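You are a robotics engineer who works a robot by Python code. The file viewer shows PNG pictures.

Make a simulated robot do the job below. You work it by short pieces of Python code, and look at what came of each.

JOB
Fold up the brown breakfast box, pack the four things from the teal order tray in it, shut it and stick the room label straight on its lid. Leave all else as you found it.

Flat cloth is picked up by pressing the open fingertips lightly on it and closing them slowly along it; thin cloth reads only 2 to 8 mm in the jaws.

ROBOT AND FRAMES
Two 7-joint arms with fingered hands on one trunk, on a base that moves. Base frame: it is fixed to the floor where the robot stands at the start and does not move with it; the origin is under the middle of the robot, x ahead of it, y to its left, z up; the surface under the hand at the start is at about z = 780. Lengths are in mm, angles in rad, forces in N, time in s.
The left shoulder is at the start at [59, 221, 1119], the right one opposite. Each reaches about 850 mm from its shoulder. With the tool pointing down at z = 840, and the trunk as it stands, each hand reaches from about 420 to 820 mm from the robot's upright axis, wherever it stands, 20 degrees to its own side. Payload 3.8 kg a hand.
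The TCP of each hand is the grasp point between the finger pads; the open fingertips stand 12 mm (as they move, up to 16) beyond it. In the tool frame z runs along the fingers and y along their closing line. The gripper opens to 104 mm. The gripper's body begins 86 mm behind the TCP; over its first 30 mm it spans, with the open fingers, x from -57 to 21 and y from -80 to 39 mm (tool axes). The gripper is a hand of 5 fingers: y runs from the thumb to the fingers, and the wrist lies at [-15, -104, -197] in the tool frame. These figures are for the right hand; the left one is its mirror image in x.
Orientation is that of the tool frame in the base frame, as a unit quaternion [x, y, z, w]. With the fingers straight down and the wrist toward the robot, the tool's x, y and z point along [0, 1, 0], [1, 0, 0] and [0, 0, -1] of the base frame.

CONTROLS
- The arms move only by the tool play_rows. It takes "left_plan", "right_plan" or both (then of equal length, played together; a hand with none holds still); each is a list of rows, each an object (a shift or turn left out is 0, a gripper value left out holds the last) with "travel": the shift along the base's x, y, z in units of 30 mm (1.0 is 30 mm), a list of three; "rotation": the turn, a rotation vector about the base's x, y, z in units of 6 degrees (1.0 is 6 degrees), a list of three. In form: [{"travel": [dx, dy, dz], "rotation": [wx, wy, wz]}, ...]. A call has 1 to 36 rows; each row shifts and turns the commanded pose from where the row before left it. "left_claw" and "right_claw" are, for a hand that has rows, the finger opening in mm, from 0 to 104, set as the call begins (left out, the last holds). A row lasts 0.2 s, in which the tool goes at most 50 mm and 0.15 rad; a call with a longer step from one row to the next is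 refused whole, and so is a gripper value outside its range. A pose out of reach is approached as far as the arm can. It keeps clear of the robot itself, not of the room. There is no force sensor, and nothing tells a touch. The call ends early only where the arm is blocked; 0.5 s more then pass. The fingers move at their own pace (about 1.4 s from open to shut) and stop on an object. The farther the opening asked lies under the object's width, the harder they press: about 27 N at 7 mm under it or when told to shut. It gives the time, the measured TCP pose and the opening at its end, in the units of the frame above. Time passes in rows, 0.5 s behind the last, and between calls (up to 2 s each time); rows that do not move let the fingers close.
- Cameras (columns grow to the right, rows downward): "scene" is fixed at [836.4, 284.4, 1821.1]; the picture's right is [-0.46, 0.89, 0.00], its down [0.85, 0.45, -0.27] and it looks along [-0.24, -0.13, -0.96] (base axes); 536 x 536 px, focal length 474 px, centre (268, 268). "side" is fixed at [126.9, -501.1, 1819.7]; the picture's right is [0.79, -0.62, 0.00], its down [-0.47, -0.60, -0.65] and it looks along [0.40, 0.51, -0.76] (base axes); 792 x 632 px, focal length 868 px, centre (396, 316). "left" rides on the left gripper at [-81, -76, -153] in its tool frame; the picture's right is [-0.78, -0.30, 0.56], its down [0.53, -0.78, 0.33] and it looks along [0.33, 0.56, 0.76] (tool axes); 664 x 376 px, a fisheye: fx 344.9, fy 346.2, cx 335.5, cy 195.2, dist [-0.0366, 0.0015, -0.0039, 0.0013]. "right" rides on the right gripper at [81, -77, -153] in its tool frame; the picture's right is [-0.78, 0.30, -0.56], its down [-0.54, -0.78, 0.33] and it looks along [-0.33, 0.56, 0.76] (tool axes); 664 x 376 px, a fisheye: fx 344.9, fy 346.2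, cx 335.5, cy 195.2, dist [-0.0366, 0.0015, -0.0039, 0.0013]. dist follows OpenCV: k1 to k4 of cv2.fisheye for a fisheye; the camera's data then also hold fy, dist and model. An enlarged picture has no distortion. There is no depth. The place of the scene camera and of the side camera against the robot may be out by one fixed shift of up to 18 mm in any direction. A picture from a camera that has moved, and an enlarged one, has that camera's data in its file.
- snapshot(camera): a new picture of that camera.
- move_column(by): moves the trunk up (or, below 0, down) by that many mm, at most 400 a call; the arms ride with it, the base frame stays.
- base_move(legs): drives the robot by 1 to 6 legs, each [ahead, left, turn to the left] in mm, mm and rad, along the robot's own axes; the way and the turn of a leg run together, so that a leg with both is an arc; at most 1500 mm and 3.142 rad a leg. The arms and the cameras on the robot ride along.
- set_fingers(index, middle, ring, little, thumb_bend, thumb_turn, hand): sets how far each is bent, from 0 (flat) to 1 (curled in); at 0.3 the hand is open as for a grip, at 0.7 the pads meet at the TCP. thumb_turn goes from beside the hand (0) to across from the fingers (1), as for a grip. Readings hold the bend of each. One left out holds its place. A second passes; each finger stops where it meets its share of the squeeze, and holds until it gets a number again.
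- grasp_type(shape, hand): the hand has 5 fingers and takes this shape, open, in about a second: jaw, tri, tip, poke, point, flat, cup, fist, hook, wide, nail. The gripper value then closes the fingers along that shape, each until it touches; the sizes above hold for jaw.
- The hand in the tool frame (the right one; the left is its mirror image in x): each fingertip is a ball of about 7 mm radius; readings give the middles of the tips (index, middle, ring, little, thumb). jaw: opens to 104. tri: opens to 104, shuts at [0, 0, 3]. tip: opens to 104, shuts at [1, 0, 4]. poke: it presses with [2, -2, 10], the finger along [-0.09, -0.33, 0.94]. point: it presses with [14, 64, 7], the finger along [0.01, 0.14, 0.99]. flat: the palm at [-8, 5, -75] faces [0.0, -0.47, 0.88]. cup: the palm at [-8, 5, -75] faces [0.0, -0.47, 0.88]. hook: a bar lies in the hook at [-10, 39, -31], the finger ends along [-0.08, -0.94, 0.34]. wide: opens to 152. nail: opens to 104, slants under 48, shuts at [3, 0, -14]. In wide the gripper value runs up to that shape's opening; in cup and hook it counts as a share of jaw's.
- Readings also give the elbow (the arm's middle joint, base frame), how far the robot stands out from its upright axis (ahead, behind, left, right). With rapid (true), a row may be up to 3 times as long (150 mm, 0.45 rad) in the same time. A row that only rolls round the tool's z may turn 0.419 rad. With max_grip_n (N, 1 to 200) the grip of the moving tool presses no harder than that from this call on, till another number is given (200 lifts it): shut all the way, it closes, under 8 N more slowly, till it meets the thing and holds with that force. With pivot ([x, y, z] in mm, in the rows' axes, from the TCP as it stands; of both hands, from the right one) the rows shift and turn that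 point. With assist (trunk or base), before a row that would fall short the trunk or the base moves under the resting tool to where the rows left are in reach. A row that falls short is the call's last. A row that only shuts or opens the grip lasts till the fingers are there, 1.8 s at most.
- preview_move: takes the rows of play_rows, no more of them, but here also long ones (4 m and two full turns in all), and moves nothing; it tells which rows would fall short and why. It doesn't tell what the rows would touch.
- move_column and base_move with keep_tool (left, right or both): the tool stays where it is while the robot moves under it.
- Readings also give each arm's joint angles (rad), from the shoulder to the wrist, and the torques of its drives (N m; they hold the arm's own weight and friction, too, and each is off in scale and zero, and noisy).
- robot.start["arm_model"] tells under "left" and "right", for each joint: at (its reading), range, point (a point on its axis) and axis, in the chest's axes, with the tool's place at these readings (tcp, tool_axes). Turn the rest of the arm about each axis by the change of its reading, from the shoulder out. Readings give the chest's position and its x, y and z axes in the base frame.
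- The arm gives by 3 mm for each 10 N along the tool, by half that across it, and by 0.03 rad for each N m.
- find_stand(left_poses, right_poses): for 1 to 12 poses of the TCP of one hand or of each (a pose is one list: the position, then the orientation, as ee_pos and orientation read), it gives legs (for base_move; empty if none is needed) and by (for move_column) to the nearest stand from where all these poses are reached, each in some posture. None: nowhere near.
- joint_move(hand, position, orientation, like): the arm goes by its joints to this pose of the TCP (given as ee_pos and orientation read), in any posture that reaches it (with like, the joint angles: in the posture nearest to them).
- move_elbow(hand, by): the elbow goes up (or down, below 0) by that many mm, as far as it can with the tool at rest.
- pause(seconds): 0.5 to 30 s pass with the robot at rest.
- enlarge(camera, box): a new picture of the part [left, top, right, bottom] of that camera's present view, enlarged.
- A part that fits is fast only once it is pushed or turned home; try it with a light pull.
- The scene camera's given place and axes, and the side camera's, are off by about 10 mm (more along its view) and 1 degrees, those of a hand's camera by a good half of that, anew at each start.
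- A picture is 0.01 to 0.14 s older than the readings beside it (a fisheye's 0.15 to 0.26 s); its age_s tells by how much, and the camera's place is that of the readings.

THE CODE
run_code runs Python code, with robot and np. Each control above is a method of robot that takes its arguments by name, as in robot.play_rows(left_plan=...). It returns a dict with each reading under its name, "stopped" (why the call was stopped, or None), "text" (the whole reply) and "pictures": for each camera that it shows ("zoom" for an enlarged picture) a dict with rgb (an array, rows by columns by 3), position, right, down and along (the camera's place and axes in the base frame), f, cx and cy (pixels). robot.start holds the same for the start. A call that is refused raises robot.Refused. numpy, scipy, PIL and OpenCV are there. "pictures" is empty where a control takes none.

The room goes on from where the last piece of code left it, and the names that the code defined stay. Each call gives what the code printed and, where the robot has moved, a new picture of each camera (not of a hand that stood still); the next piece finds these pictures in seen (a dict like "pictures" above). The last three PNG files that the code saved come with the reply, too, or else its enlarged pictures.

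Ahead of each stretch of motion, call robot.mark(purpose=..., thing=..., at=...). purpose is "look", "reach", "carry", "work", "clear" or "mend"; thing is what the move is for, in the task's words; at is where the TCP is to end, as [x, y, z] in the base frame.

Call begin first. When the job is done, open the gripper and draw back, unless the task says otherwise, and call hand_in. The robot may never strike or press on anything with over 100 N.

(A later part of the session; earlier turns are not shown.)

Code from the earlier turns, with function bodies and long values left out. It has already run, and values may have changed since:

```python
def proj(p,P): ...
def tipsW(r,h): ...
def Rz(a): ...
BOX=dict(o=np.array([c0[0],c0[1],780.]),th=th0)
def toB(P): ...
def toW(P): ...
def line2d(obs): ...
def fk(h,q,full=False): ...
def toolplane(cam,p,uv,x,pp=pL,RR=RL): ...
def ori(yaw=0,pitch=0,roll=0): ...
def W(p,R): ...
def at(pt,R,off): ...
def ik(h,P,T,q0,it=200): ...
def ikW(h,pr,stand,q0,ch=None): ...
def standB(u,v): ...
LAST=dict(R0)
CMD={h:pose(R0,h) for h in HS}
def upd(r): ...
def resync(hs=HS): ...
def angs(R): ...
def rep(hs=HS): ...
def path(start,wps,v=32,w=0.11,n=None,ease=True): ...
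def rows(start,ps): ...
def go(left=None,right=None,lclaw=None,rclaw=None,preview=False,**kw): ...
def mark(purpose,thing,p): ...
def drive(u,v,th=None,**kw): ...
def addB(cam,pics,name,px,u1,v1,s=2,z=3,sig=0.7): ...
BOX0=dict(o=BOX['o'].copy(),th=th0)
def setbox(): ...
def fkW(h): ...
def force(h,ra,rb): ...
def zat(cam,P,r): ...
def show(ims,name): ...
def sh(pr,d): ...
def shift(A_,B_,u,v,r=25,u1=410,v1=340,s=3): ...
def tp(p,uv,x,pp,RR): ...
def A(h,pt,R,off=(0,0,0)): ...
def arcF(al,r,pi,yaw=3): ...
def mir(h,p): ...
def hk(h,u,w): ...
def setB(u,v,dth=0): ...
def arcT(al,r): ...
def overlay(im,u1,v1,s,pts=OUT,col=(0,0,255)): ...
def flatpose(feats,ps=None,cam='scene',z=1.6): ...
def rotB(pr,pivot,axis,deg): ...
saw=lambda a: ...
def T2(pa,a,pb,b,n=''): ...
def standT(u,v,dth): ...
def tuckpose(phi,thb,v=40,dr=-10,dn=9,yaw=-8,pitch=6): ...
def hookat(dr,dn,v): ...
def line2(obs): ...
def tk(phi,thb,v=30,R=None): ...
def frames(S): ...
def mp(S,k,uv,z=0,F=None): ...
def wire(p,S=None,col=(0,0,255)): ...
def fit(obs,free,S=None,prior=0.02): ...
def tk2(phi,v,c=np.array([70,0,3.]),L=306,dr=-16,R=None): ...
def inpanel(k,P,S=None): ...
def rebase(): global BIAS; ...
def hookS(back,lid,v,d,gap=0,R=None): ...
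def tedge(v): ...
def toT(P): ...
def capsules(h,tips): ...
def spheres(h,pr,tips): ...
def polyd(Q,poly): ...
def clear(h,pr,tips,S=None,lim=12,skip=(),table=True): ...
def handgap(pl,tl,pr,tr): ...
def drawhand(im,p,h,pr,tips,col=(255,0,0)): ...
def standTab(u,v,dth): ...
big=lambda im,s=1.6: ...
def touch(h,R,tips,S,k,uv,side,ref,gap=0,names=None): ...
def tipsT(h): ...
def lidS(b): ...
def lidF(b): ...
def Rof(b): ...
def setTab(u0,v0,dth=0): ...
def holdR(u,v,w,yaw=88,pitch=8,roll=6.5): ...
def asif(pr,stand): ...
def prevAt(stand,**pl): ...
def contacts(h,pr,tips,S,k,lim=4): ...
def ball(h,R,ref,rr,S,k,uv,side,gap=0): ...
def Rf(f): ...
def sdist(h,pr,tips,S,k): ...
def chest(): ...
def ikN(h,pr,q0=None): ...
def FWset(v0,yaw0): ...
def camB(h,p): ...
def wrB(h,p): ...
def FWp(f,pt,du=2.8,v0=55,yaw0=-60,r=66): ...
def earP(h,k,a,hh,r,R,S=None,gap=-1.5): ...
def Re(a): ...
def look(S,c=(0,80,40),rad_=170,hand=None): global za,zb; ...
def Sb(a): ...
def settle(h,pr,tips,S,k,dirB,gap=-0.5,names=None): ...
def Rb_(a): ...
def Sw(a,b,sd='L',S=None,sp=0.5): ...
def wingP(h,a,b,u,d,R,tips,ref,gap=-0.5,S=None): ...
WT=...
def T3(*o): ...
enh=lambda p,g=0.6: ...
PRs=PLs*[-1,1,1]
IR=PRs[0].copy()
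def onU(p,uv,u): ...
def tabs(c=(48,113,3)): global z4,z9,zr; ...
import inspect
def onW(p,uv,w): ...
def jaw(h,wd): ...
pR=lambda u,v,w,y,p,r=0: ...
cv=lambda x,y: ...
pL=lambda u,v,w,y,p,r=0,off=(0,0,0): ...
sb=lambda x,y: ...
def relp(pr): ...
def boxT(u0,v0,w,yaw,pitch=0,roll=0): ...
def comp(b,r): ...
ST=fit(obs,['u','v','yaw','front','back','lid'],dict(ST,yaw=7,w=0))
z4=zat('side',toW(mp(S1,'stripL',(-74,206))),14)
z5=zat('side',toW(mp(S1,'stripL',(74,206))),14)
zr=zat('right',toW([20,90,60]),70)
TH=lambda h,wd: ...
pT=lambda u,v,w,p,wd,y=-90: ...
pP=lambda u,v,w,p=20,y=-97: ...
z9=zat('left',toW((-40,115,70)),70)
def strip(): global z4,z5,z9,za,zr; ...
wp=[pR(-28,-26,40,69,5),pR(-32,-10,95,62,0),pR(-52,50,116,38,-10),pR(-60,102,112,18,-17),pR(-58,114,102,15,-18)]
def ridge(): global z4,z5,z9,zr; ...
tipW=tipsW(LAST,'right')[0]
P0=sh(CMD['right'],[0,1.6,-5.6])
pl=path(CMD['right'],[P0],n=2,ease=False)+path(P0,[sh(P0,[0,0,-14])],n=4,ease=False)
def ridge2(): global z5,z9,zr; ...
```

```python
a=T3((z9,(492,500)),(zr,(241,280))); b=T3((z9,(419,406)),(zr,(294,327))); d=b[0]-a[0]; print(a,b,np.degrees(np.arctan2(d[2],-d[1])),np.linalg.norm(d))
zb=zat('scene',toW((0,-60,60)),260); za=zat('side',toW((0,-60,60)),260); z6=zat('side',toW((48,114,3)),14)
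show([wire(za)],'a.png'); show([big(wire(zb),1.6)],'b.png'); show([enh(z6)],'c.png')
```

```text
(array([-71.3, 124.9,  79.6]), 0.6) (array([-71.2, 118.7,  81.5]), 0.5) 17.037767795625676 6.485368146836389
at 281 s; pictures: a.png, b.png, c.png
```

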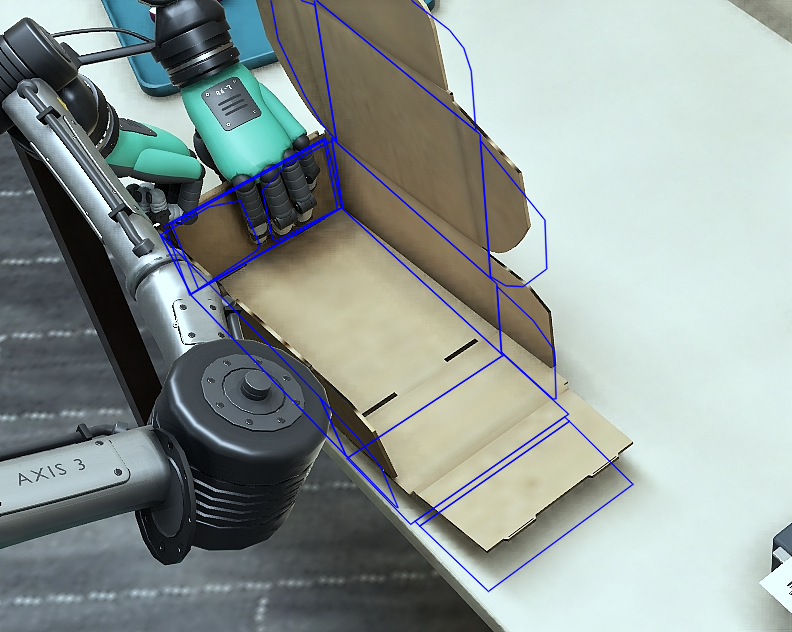

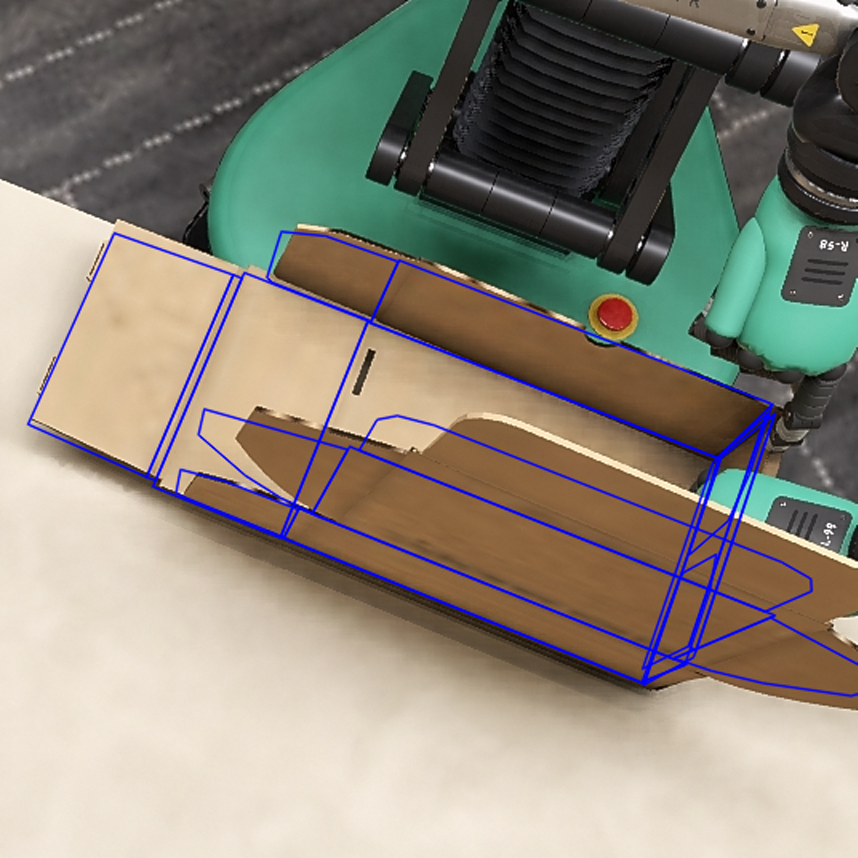

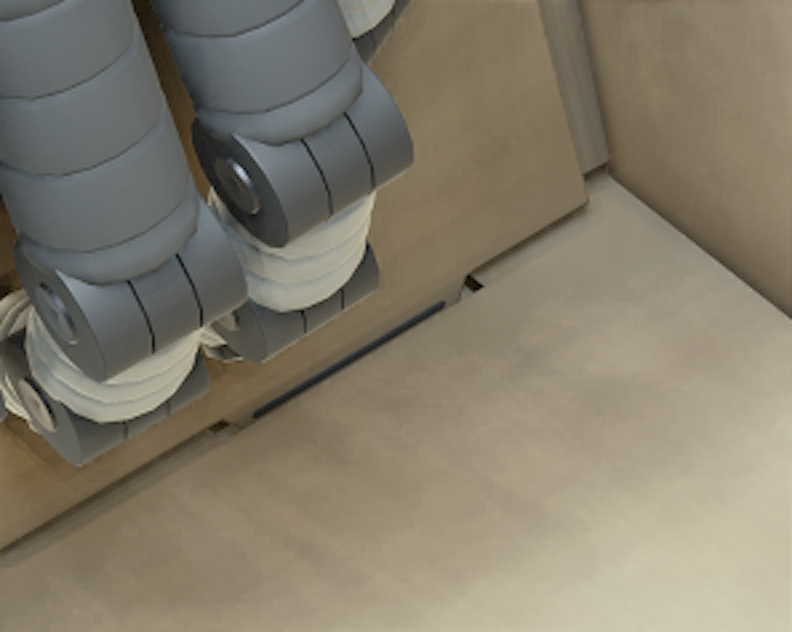

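```python
pl=path(CMD['right'],[sh(P0,[0,-1,0]),sh(P0,[0,-4,12])],v=6)
mark('clear','brown breakfast box: left roll',pl[-1][0])
go(right=pl); rep()
ridge2(); z6=zat('side',toW((48,114,3)),14); show([enh(z6)],'a.png')
```

```text
left tcp [ -0.  116.9  31.1] ypr [-93.1   1.7   0.1] err [-2.   1.9 -0.9] [ 0.3 -0.1 -0.1] w 6.8 jaw q [ 1.41  0.8  -1.74  1.39 -0.97  0.92  1.78]
   tips [[-5.8, 111.7, 27.5], [9.5, 110.0, 27.3], [26.2, 104.2, 31.5], [42.1, 111.2, 43.4], [0.8, 130.5, 28.9]]
right tcp [-111.1   84.2  124.7] ypr [ 14.9 -17.9   0. ] err [ 1.3  0.8 -0.2] [ 0.1 -0.1 -0.1] w 96.0 point q [ 1.2   0.13 -1.34  1.73  0.81 -1.67  1.18]
   tips [[-56.1, 111.7, 105.3], [-97.8, 77.0, 181.0], [-94.4, 62.6, 186.7], [-91.6, 51.3, 191.7], [-78.9, 111.8, 140.6]]
at 283 s; pictures: scene, right, side, b.png, c.png, a.png
```

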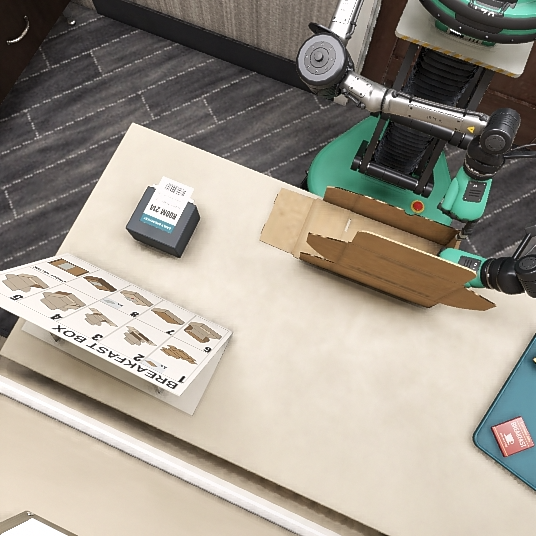

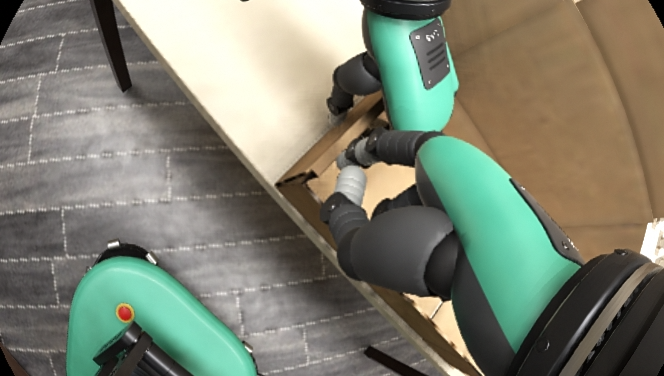

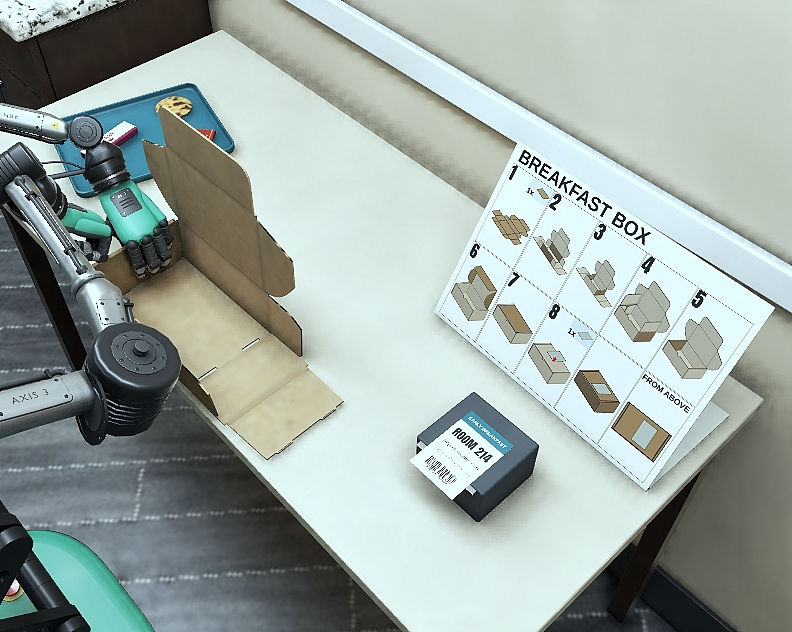

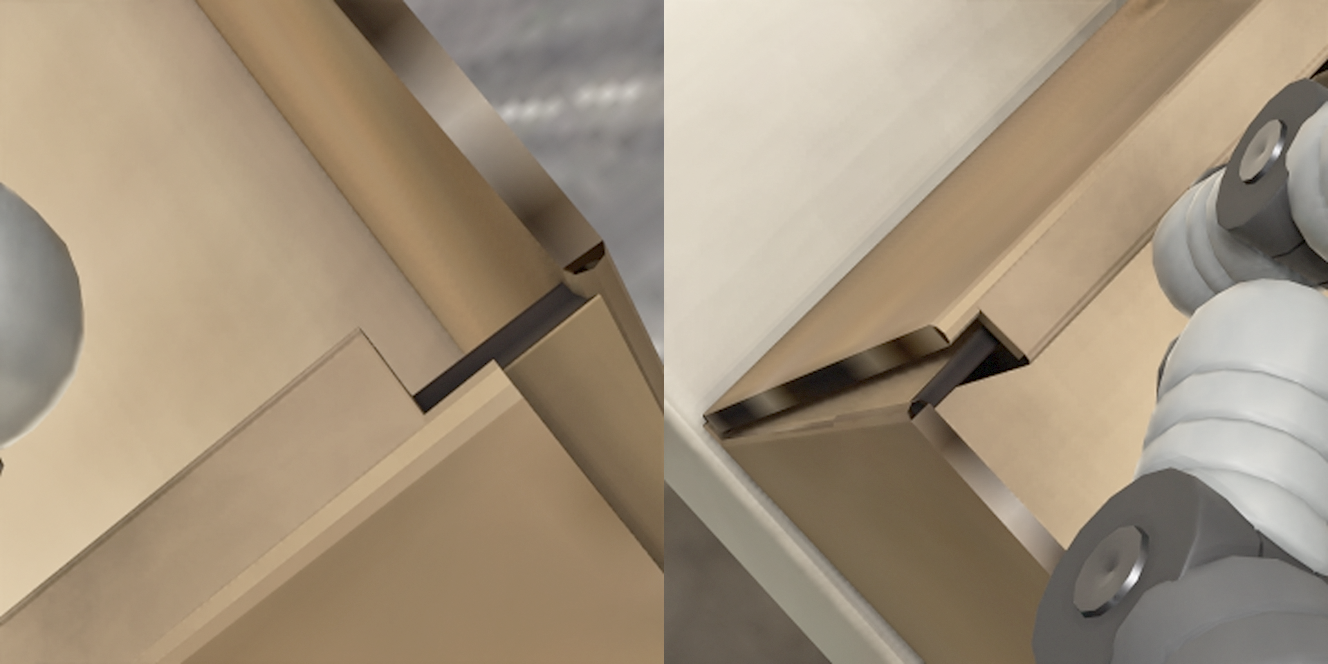

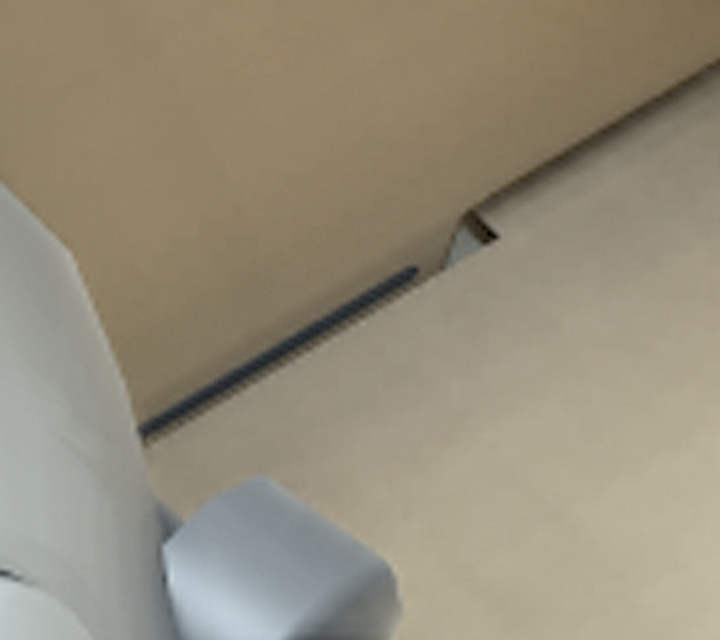

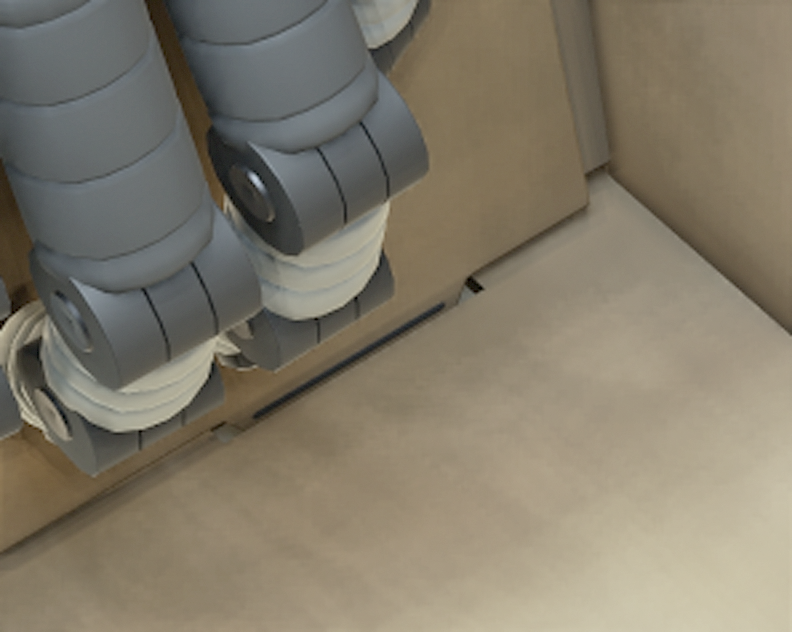

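```python
ST.update(sideL=90,stripL=85,inL=95,front=85,back=86.3,lid=3); setB(0.5,4.5)
zb=zat('scene',toW((0,-70,60)),250); za=zat('side',toW((0,-70,60)),250)
show([wire(za)],'a.png'); show([big(wire(zb),1.6)],'b.png')
print(WT)
```

```text
[(0, 0, -48, 50, -38, 40, 0), (12, 5, -45, 53, -42, 36, 0), (24, 10, -36, 56, -53, 28, 0), (36, 14, -24, 59, -65, 20, 0), (50, 17, -12, 62, -77, 12, 0), (64, 19, -4, 63, -85, 8, 0), (78, 20, 0, 63, -88, 6, 0), (90, 21, 0, 63, -88, 4, 0), (91, 45, 0, 64, -88, 2, 0), (91, 68, 0, 66, -88, 0, 0), (91, 90, 0, 70, -88, 0, 0)]
at 283 s; pictures: a.png, b.png
```

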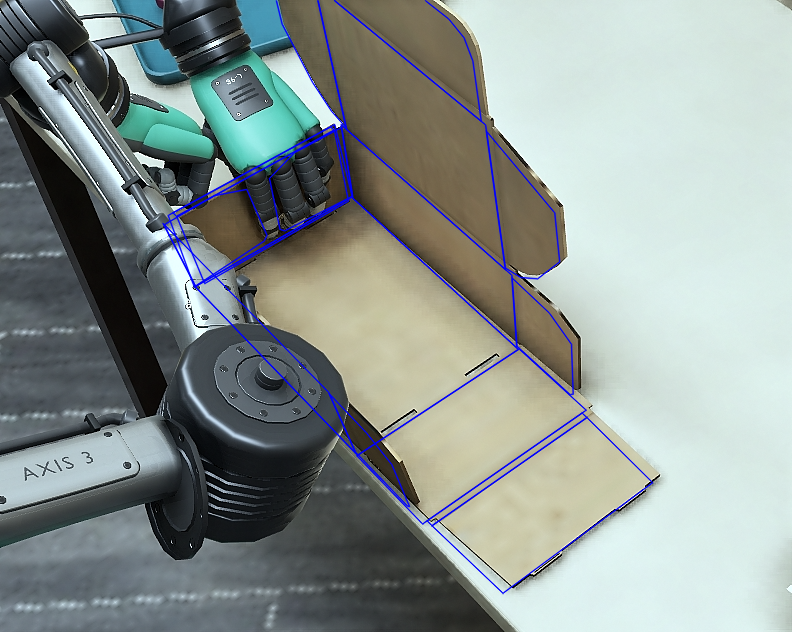

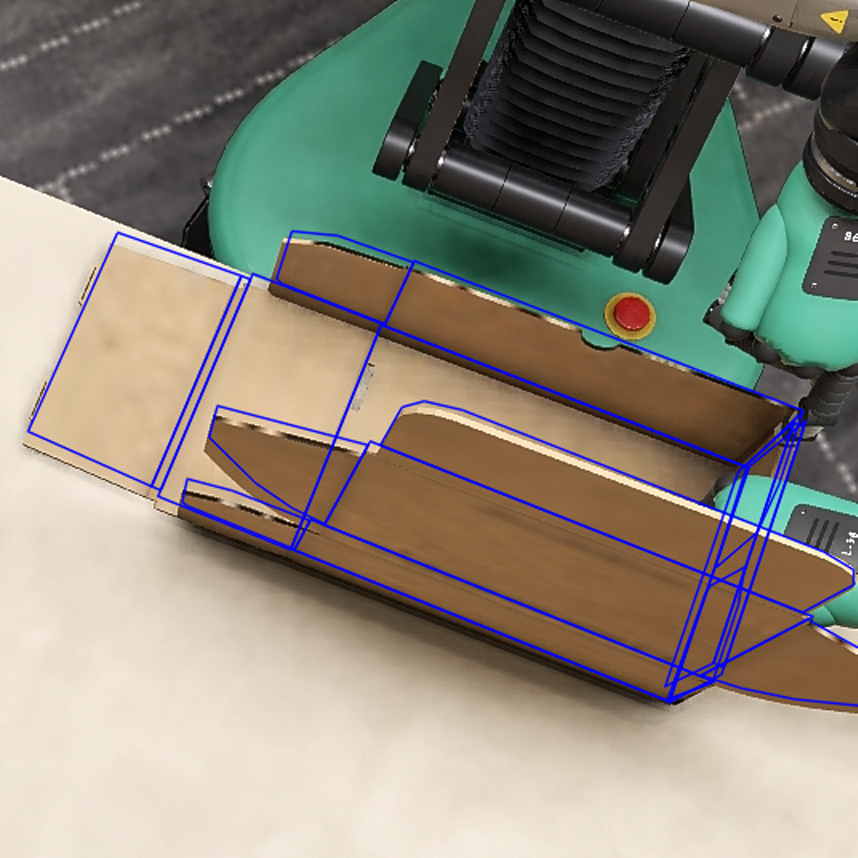

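```python
setB(2.5,-0.5,1.3); print(toT(BOX['o']),np.degrees(BOX['th']-BOX0['th']))
import types
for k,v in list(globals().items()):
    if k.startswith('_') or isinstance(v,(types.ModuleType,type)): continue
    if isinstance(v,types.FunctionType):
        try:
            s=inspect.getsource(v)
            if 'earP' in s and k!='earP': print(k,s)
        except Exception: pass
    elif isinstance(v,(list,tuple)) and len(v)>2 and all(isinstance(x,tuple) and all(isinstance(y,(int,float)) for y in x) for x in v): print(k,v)
```

```text
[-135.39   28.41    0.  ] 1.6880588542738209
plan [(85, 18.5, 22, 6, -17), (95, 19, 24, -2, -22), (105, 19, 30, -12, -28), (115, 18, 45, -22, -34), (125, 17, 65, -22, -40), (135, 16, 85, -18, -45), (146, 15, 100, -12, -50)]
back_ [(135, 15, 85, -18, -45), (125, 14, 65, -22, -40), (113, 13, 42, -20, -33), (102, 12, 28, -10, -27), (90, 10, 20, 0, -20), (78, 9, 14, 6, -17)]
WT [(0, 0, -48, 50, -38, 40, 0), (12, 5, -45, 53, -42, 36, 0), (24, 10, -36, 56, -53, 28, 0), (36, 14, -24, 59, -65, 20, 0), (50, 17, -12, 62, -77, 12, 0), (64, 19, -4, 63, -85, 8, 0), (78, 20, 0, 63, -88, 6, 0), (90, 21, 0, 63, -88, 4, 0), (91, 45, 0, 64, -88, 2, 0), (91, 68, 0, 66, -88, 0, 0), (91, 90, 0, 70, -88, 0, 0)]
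at 283 s; pictures: none, as the robot has not moved
```

```python
Bnow=(BOX['o'].copy(),Rz(BOX['th'])); Bsave=dict(o=BOX['o'].copy(),th=BOX['th'])
setTab(-153,25,-7)
def mincl(h,p,tips,S,skipn=('i3',)):
    c=clear(h,p,tips,S,lim=25); c={k:v for k,v in c.items() if k.split(':')[1] not in skipn}
    return (min(c.values()),min(c,key=c.get)) if c else (25,'')
for k,S0_ in (('efR',ST),('ebR',dict(ST,efR=90))):
  for a,hh in ((0,28),(45,24),(90,18),(115,12),(134,10)):
    res=[]
    for y in (40,50,60,70,80,90):
      for pch in (5,15,25,35):
        for ro in (-15,0,15):
            S=dict(S0_,**{k:a}); p=earP('right',k,a,hh,57,ori(y,pch,ro),S0_); m=mincl('right',p,PRs,S); res.append((m[0],y,pch,ro,m[1]))
    res.sort(reverse=True); print(k,a,res[:7])
BOX.update(Bsave)
```

```text
efR 0 [(6, 40, 35, -15, 'efR:i2'), (5, 50, 35, -15, 'efR:i2'), (4, 60, 35, -15, 'efR:i2'), (4, 50, 25, -15, 'efR:i2'), (4, 40, 35, 0, 'efR:i2'), (4, 40, 25, -15, 'efR:i2'), (3, 60, 25, -15, 'efR:i2')]
efR 45 [(7, 80, 35, -15, 'efR:i2'), (7, 70, 35, -15, 'efR:i2'), (7, 60, 35, -15, 'efR:i2'), (7, 50, 35, 0, 'efR:i2'), (7, 50, 35, -15, 'efR:i2'), (7, 40, 35, 0, 'efR:i2'), (6, 90, 35, -15, 'efR:i2')]
efR 90 [(6, 80, 25, 15, 'efR:i2'), (6, 70, 25, 15, 'efR:i2'), (6, 60, 25, 15, 'efR:i2'), (6, 50, 25, 15, 'efR:i2'), (5, 90, 35, 0, 'sideR:t2'), (5, 90, 25, 15, 'efR:i2'), (5, 90, 25, 0, 'efR:i2')]
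efR 115 [(6, 90, 25, 15, 'efR:i2'), (6, 80, 25, 15, 'efR:i2'), (6, 70, 25, 15, 'efR:i2'), (5, 90, 25, 0, 'efR:i2'), (5, 60, 25, 15, 'efR:i2'), (4, 90, 25, -15, 'efR:i2'), (4, 90, 15, 15, 'efR:i2')]
efR 134 [(5, 90, 25, 15, 'sideR:r1'), (5, 90, 15, 15, 'efR:i2'), (5, 80, 25, 15, 'sideR:r1'), (5, 70, 25, 15, 'efR:i2'), (4, 90, 25, 0, 'efR:i2'), (4, 80, 15, 15, 'efR:i2'), (4, 70, 15, 15, 'efR:i2')]
ebR 0 [(0, 90, 35, 15, 'ebR:i2'), (0, 90, 25, 15, 'ebR:i2'), (0, 90, 15, 15, 'ebR:i2'), (0, 90, 5, 15, 'ebR:i2'), (0, 80, 5, 15, 'ebR:i2'), (-1, 80, 25, 15, 'ebR:i2'), (-1, 80, 15, 15, 'ebR:i2')]
ebR 45 [(5, 90, 35, 15, 'inR:m2'), (5, 90, 25, 15, 'ebR:i2'), (4, 90, 35, 0, 'ebR:i2'), (4, 80, 25, 15, 'ebR:i2'), (3, 90, 15, 15, 'ebR:i2'), (3, 80, 35, 15, 'inR:r2'), (3, 80, 35, 0, 'ebR:i2')]
ebR 90 [(6, 80, 25, 15, 'ebR:i2'), (6, 70, 25, 15, 'ebR:i2'), (6, 60, 25, 15, 'ebR:i2'), (6, 50, 25, 15, 'ebR:i2'), (5, 90, 25, 15, 'ebR:i2'), (5, 90, 25, 0, 'ebR:i2'), (5, 90, 25, -15, 'ebR:i2')]
ebR 115 [(6, 90, 25, -15, 'ebR:i2'), (6, 80, 25, -15, 'ebR:i2'), (6, 70, 25, 0, 'ebR:i2'), (6, 70, 25, -15, 'efR:i1'), (6, 60, 25, 15, 'ebR:i2'), (6, 60, 25, 0, 'ebR:i2'), (5, 90, 25, 0, 'ebR:i2')]
ebR 134 [(5, 90, 25, -15, 'sideR:t2'), (5, 80, 25, -15, 'sideR:t2'), (5, 70, 25, 0, 'ebR:i2'), (5, 70, 25, -15, 'sideR:t2'), (4, 90, 25, 0, 'ebR:i2'), (4, 80, 25, 0, 'ebR:i2'), (4, 80, 15, -15, 'ebR:i2')]
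at 283 s; pictures: none, as the robot has not moved
```

```python
RbW=Rz(BOX['th']); tbW=BOX['o'].copy(); relL=relp(CMD['left'])
tgt=boxT(-153,25,0.5,-7.5)
setTab(-153,25,-7)
EF=[(0,28,48,26,-10),(22,26,54,26,-7),(45,24,60,26,-4),(68,21,67,25,1),(90,18,74,24,5),(115,13,80,22,8),(134,11,82,20,8)]
EB=[(0,28,82,18,14),(22,26,81,20,12),(45,24,80,22,10),(68,21,78,23,8),(90,18,76,24,5),(115,13,72,24,0),(134,11,72,23,-3)]
eP=lambda k,t,S=None,gap=-1.5,r=57: earP('right',k,t[0],t[1],r,ori(*t[2:]),S,gap)
wp=[pR(-95,70,120,24,-10),pR(-125,-60,95,38,10,-5),eP('efR',EF[0],gap=16)]
plR=path(CMD['right'],wp,v=34,w=0.11)
bp=path((tbW,RbW),[tgt],n=9); plL=[comp(b,relL) for b in bp]
for p in plR[::2]: print(toB(p[0]+p[1]@IR).round(0),clear('right',p,PRs,lim=14))
r=robot.preview_move(left_plan=rows(CMD['left'],plL+[plL[-1]]*(len(plR)-9)),right_plan=rows(CMD['right'],plR)); print(len(plR),r['text'][:60])
if 'every row' in r['text']:
    mark('carry','brown breakfast box: right wing over the table edge',plL[-1][0])
    go(left=plL,right=plR,lclaw=0,max_grip_n=200); rep()
    zb=zat('scene',toW((0,-70,60)),250); za=zat('side',toW((0,-70,60)),250)
    show([wire(za)],'a.png'); show([big(wire(zb),1.6)],'b.png')
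```

```text
[-62. 101. 107.] {}
[-94.  72. 119.] {}
[-111.   22.  118.] {}
[-122.  -37.  103.] {}
[-125.  -88.   83.] {}
[-117. -137.   55.] {}
[-106. -169.   30.] {}
14 right hand would fall short: row 7, 8, 9, 10 (row 7: joint 4
at 283 s; pictures: scene, side
```

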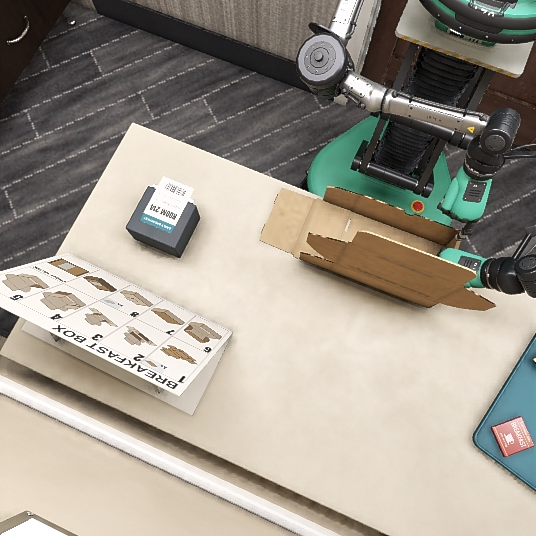

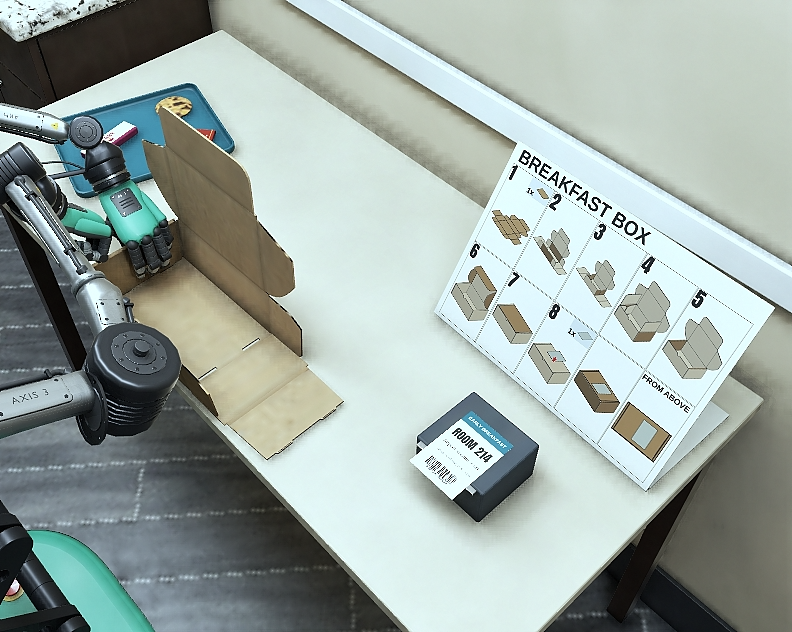

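```python
wp=[pR(-62,60,122,32,-10),pR(-66,-70,116,58,8,-3),pR(-100,-150,88,56,20,-8),eP('efR',EF[0],gap=16)]
plR=path(CMD['right'],wp,v=34,w=0.11)
for p in plR[::2]: print(toB(p[0]+p[1]@IR).round(0),clear('right',p,PRs,lim=14))
ef=[eP('efR',t) for t in EF]
r=robot.preview_move(left_plan=rows(CMD['left'],plL+[plL[-1]]*(len(plR)-9+7)),right_plan=rows(CMD['right'],plR+ef)); print(len(plR),r['text'][:300])
if 'every row' in r['text']:
    mark('carry','brown breakfast box: right wing over the table edge',plL[-1][0])
    go(left=plL,right=plR,lclaw=0,max_grip_n=200); rep()
    zb=zat('scene',toW((0,-70,60)),250); za=zat('side',toW((0,-70,60)),250)
    show([wire(za)],'a.png'); show([big(wire(zb),1.6)],'b.png')
```

```text
[-58. 101. 107.] {}
[-61.  76. 118.] {}
[-63.  32. 125.] {}
[-62. -15. 123.] {}
[-65. -64. 117.] {}
[ -85. -124.  103.] {'front:i3': 14}
[-102. -161.   70.] {'efR:i3': 11}
[-104. -172.   32.] {}
16 every row is in reach
left fingertips at the last pose, as now bent (base frame): [[430.0, 483.0, 807.0], [446.0, 480.0, 807.0], [462.0, 473.0, 812.0], [478.0, 479.0, 823.0], [439.0, 502.0, 809.0]]
right fingertips at the last pose, as now bent (base frame): [[394.0, 297.0, 795.0], [405.0, 208.0, 82
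left tcp [  2.1 111.4  32.7] ypr [-94.7   1.8   0. ] err [-0.4  0.4  0.2] [ 0.2 -0.   0.1] w 1.3 jaw q [ 1.4   0.73 -1.72  1.28 -0.94  1.06  1.63]
   tips [[-3.8, 106.4, 29.1], [13.6, 105.9, 29.7], [27.5, 105.6, 34.9], [44.0, 106.4, 45.6], [2.2, 124.1, 29.7]]
right tcp [-127.5 -227.8    0. ] ypr [ 48.   25.9 -10. ] err [ 1.2 -0.8 -1.7] [-0.1  0.1  0. ] w 96.0 point q [ 0.42  1.43 -1.4   2.25 -1.17 -0.46  1.88]
   tips [[-102.1, -174.0, 25.1], [-146.8, -252.0, 49.4], [-139.3, -264.4, 55.7], [-133.7, -274.4, 61.1], [-134.7, -198.9, 34.2]]
at 288 s; pictures: scene, right, left, side, a.png, b.png
```

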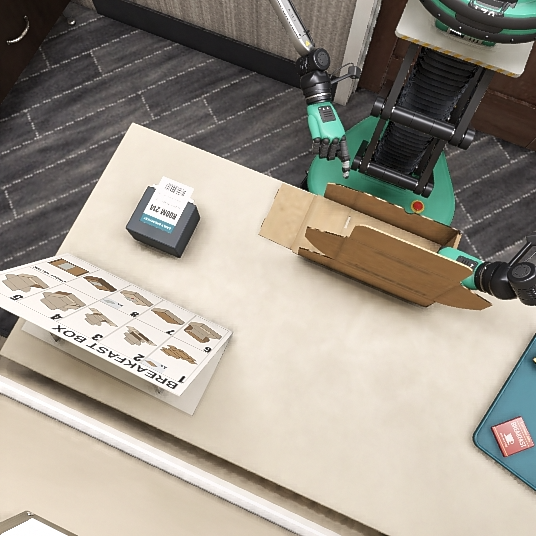

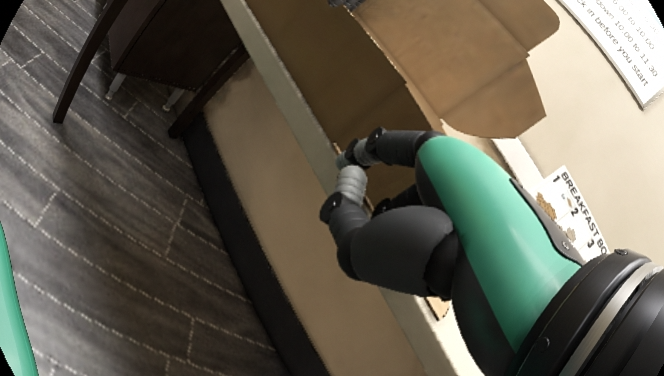

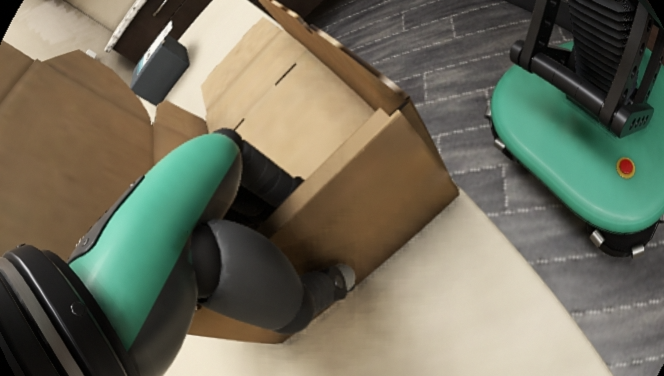

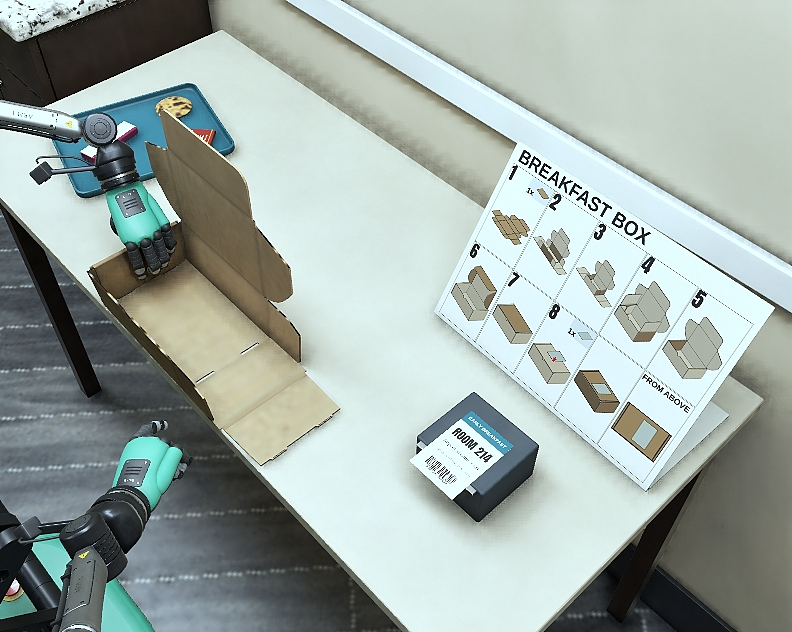

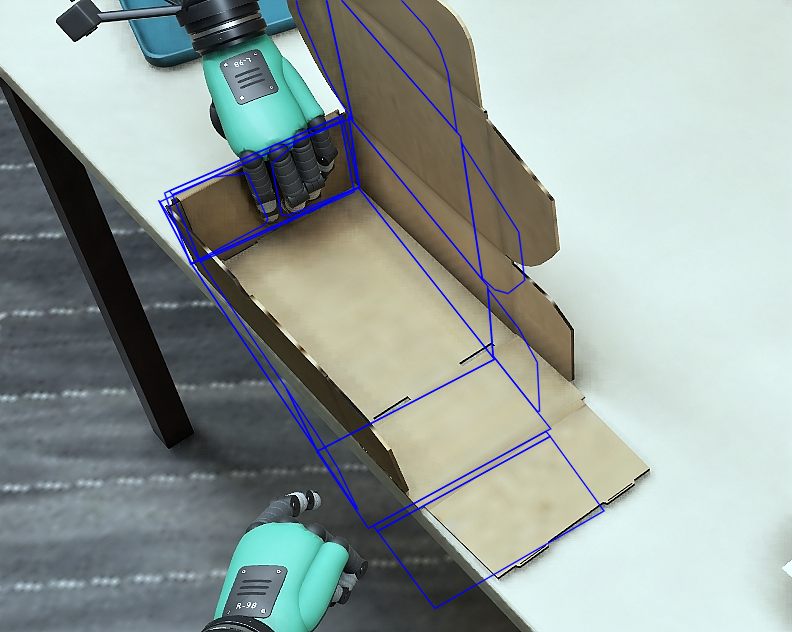

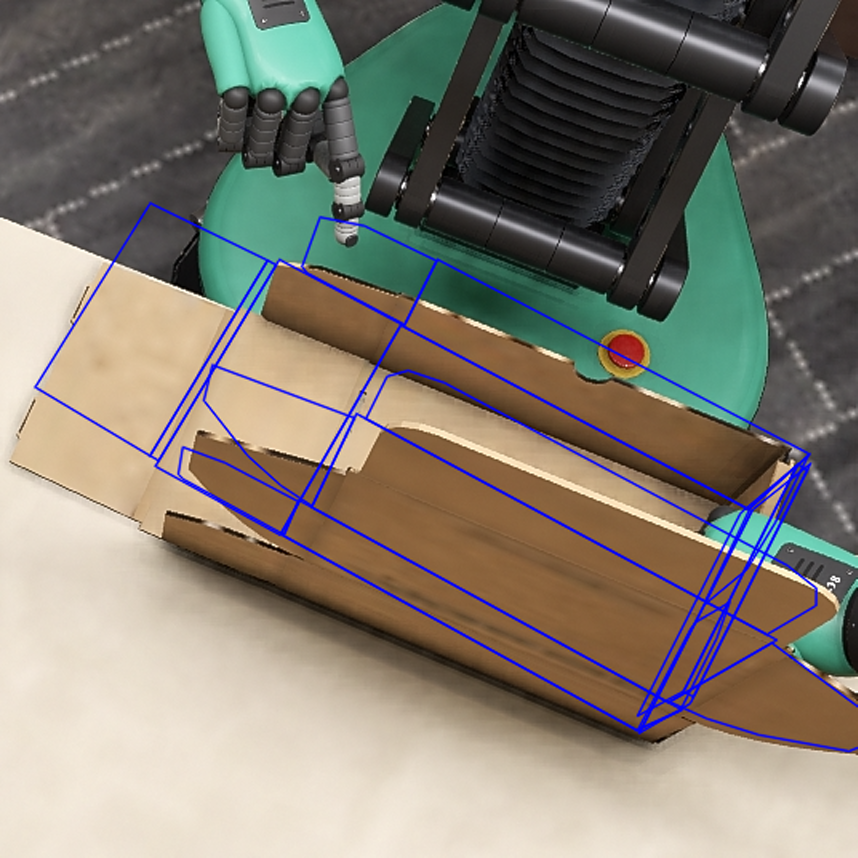

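```python
obs=[(za,(650,469),'inR',(71,-290.7)),(za,(498,577),'inR',(-71,-290.7)),(za,(584,399),'sideR',(78.2,-203)),(za,(417,510),'sideR',(-78.2,-203)),(za,(350,112),'back',(161,116)),(za,(167,207),'front',(-159.8,116)),(za,(573,329),'ebR',(142,-188)),(za,(485,109),'lid',(311,-108)),(za,(553,199),'dustR',(278,-182)),(za,(361,189),'bot',(76.7,112)),
(zb,sb(104,263),'inR',(-71,-290.7)),(zb,sb(10,462),'inR',(71,-290.7)),(zb,sb(139,529),'sideR',(78.2,-203)),(zb,sb(345,470),'lid',(311,-108)),(zb,sb(198,432),'dustR',(278,-182)),(zb,sb(166,512),'ebR',(142,-188)),(zb,sb(789,446),'front',(-159.8,116)),(zb,sb(656,743),'bot',(78,118)),(zb,sb(277,262),'efR',(-142,-188))]
ST=fit(obs,['u','v','yaw','front','back','lid'],dict(ST,yaw=7)); rebase()
print('box now',toT(BOX['o']).round(1),np.degrees(BOX['th']-BOX0['th'])); rep(['left'])
RbW=Rz(BOX['th']); tbW=BOX['o'].copy(); relL=relp(CMD['left'])
tgt=boxT(-153,25,0.5,-7.5); bp=path((tbW,RbW),[tgt],n=7); plL=[comp(b,relL) for b in bp]
r=robot.preview_move(left_plan=rows(CMD['left'],plL)); print(r['text'][:60]); print(clear('left',CMD['left'],tipsT('left'),lim=3))
if 'every row' in r['text']:
    go(left=plL); setTab(-153,25,-7); rep()
    zb=zat('scene',toW((0,-70,60)),250); za=zat('side',toW((0,-70,60)),250)
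    show([wire(za)],'a.png'); show([big(wire(zb),1.6)],'b.png')
```

```text
{'u': 15.7, 'v': 0.7, 'yaw': 6.6, 'front': 84.6, 'back': 84.6, 'lid': 5.9} err [0.3 1.3 2.4 2.7 4.2 1.  0.5 2.2 1.2 4.5 1.5 1.1 0.9 2.3 1.7 0.4 1.6 2.6 0.6]
box now [-137.4   23.8    0. ] -0.392841234782125
left tcp [ -0.7 111.5  32.7] ypr [-101.3    1.8    0. ] err [-0.3  0.4  0.2] [ 0.2 -0.   0.1] w 1.3 jaw q [ 1.4   0.73 -1.72  1.28 -0.94  1.06  1.63]
   tips [[-7.2, 107.3, 29.1], [10.1, 104.8, 29.7], [23.9, 102.9, 34.9], [40.3, 101.8, 45.6], [0.8, 124.2, 29.7]]
every row is in reach
left fingertips at the last pose, as n
{'sideL:t3': -3, 'inL:i3': -3, 'inL:m3': 0, 'inL:i2': 0, 'efL:i3': 1, 'ebL:t3': 1, 'inL:r3': 2, 'inL:l3': 3, 'inL:t3': 3}
left tcp [ -0.2 112.4  32.3] ypr [-101.6    1.9    0.1] err [-0.8  1.3 -0.7] [ 0.  -0.1  0.3] w 1.3 jaw q [ 1.4   0.69 -1.7   1.22 -0.93  1.15  1.52]
   tips [[-6.7, 108.2, 28.7], [10.5, 106.2, 28.1], [24.3, 103.6, 34.6], [40.7, 102.5, 45.3], [2.5, 124.9, 30.8]]
right tcp [-127.4 -227.8   -0.1] ypr [ 48.1  26.  -10. ] err [ 1.3 -0.8 -1.8] [-0.  -0.   0.1] w 96.0 point q [ 0.42  1.43 -1.4   2.25 -1.18 -0.46  1.88]
   tips [[-102.2, -174.0, 25.2], [-146.8, -252.1, 49.2], [-139.3, -264.5, 55.6], [-133.7, -274.5, 61.0], [-134.8, -199.0, 34.1]]
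at 289 s; pictures: scene, left, side, a.png, b.png
```

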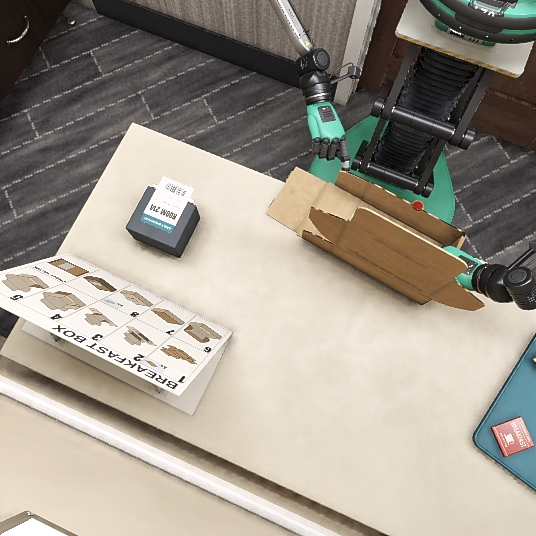

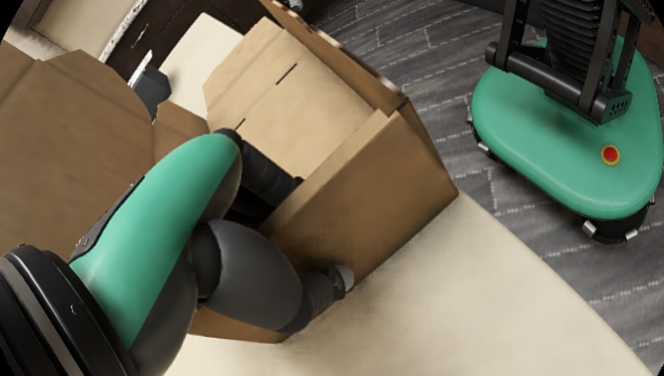

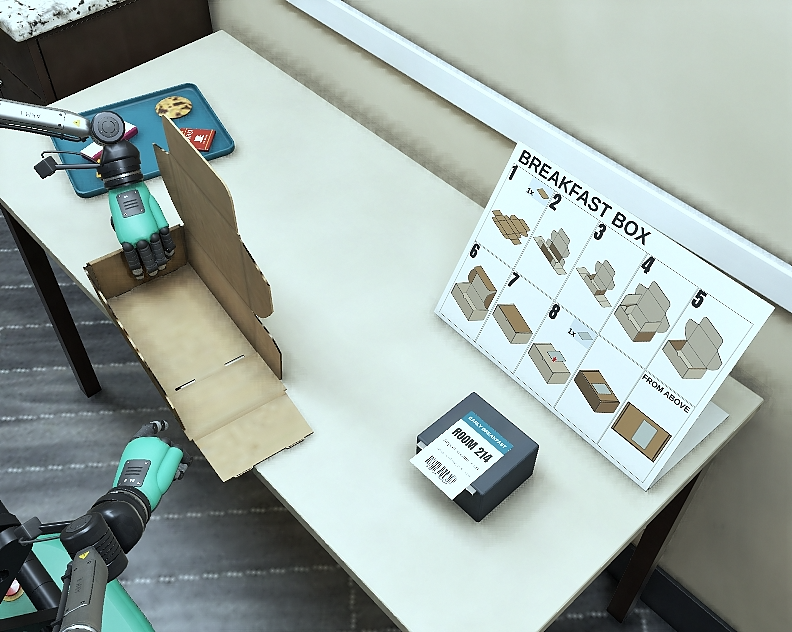

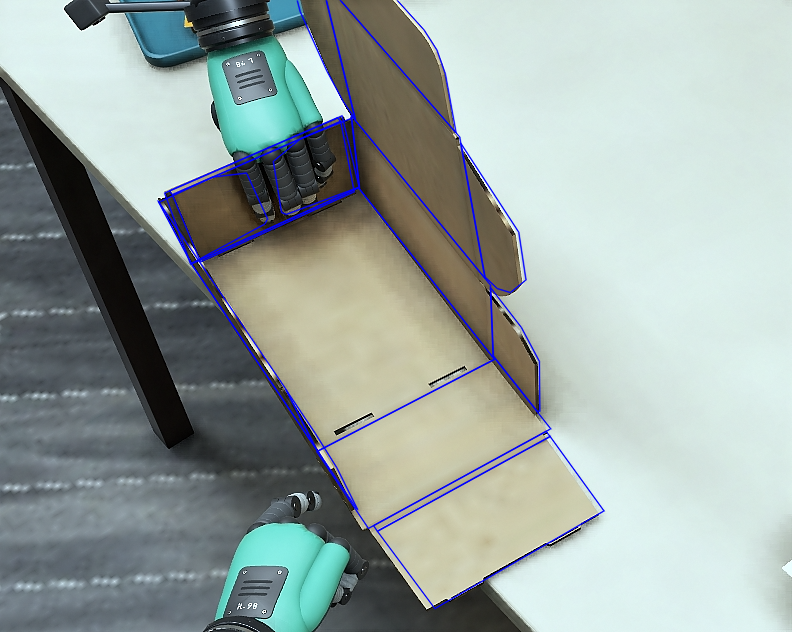

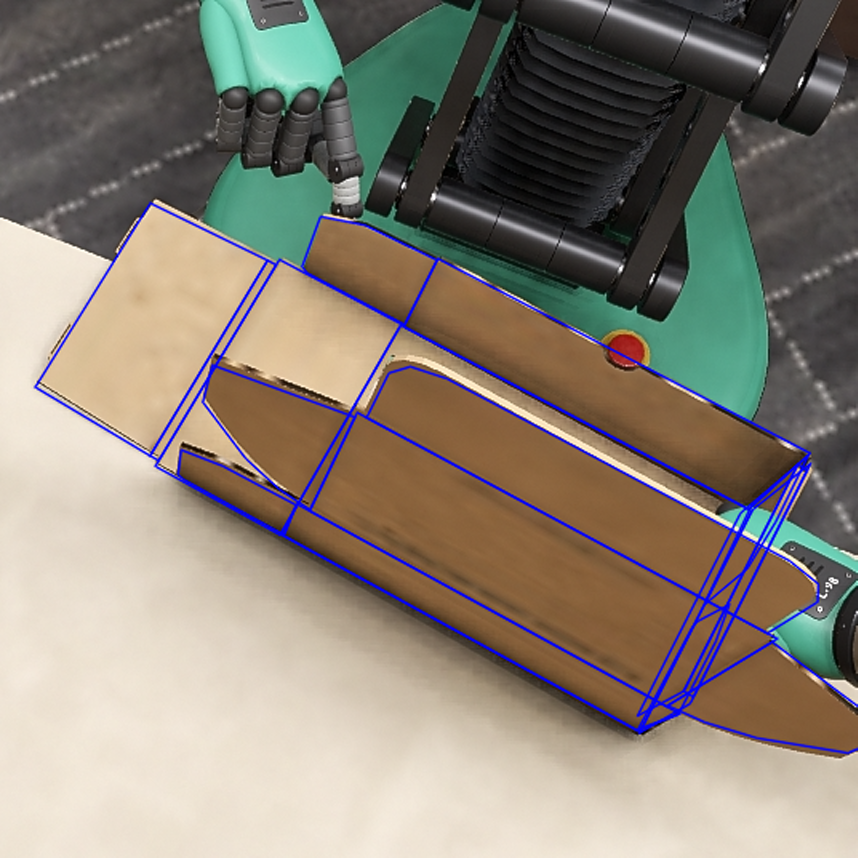

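```python
setB(-1,0,-0.3); ST.update(back=85.5,lid=5.5,front=85)
c=CMD['left']
pl=[c,c,sh(c,[0,0,1])]+path(sh(c,[0,0,1]),[pL(-2,111,62,-96,2),pL(-6,104,102,-88,3)],v=22)
mark('clear','brown breakfast box: left wall',pl[-1][0])
go(left=pl,lclaw=50); rep(['left']); print(LAST['left_fingertips'])
za=zat('side',toW([0,70,40]),120); z6=zat('side',toW((48,114,3)),14); z5=zat('side',toW((-35,114,3)),14)
show([za],'a.png'); show([enh(z5),enh(z6)],'b.png')
```

```text
left tcp [ -5.5 105.4  99.9] ypr [-87.9   2.6   0. ] err [ 0.5  1.4 -2.1] [ 0.4 -0.   0.1] w 49.6 jaw q [ 1.55  0.86 -1.74  1.52 -0.95  1.    1.86]
   tips [[-9.9, 73.4, 97.1], [7.6, 73.5, 97.0], [22.0, 73.9, 101.6], [37.6, 72.0, 113.8], [-7.5, 137.8, 95.4]]
[[-5.5, 31.6, 4.3], [12.0, 32.2, 4.4], [26.4, 32.5, -0.2], [41.9, 35.5, -12.3], [-0.8, -32.7, 3.0]]
at 292 s; pictures: scene, left, side, a.png, b.png
```

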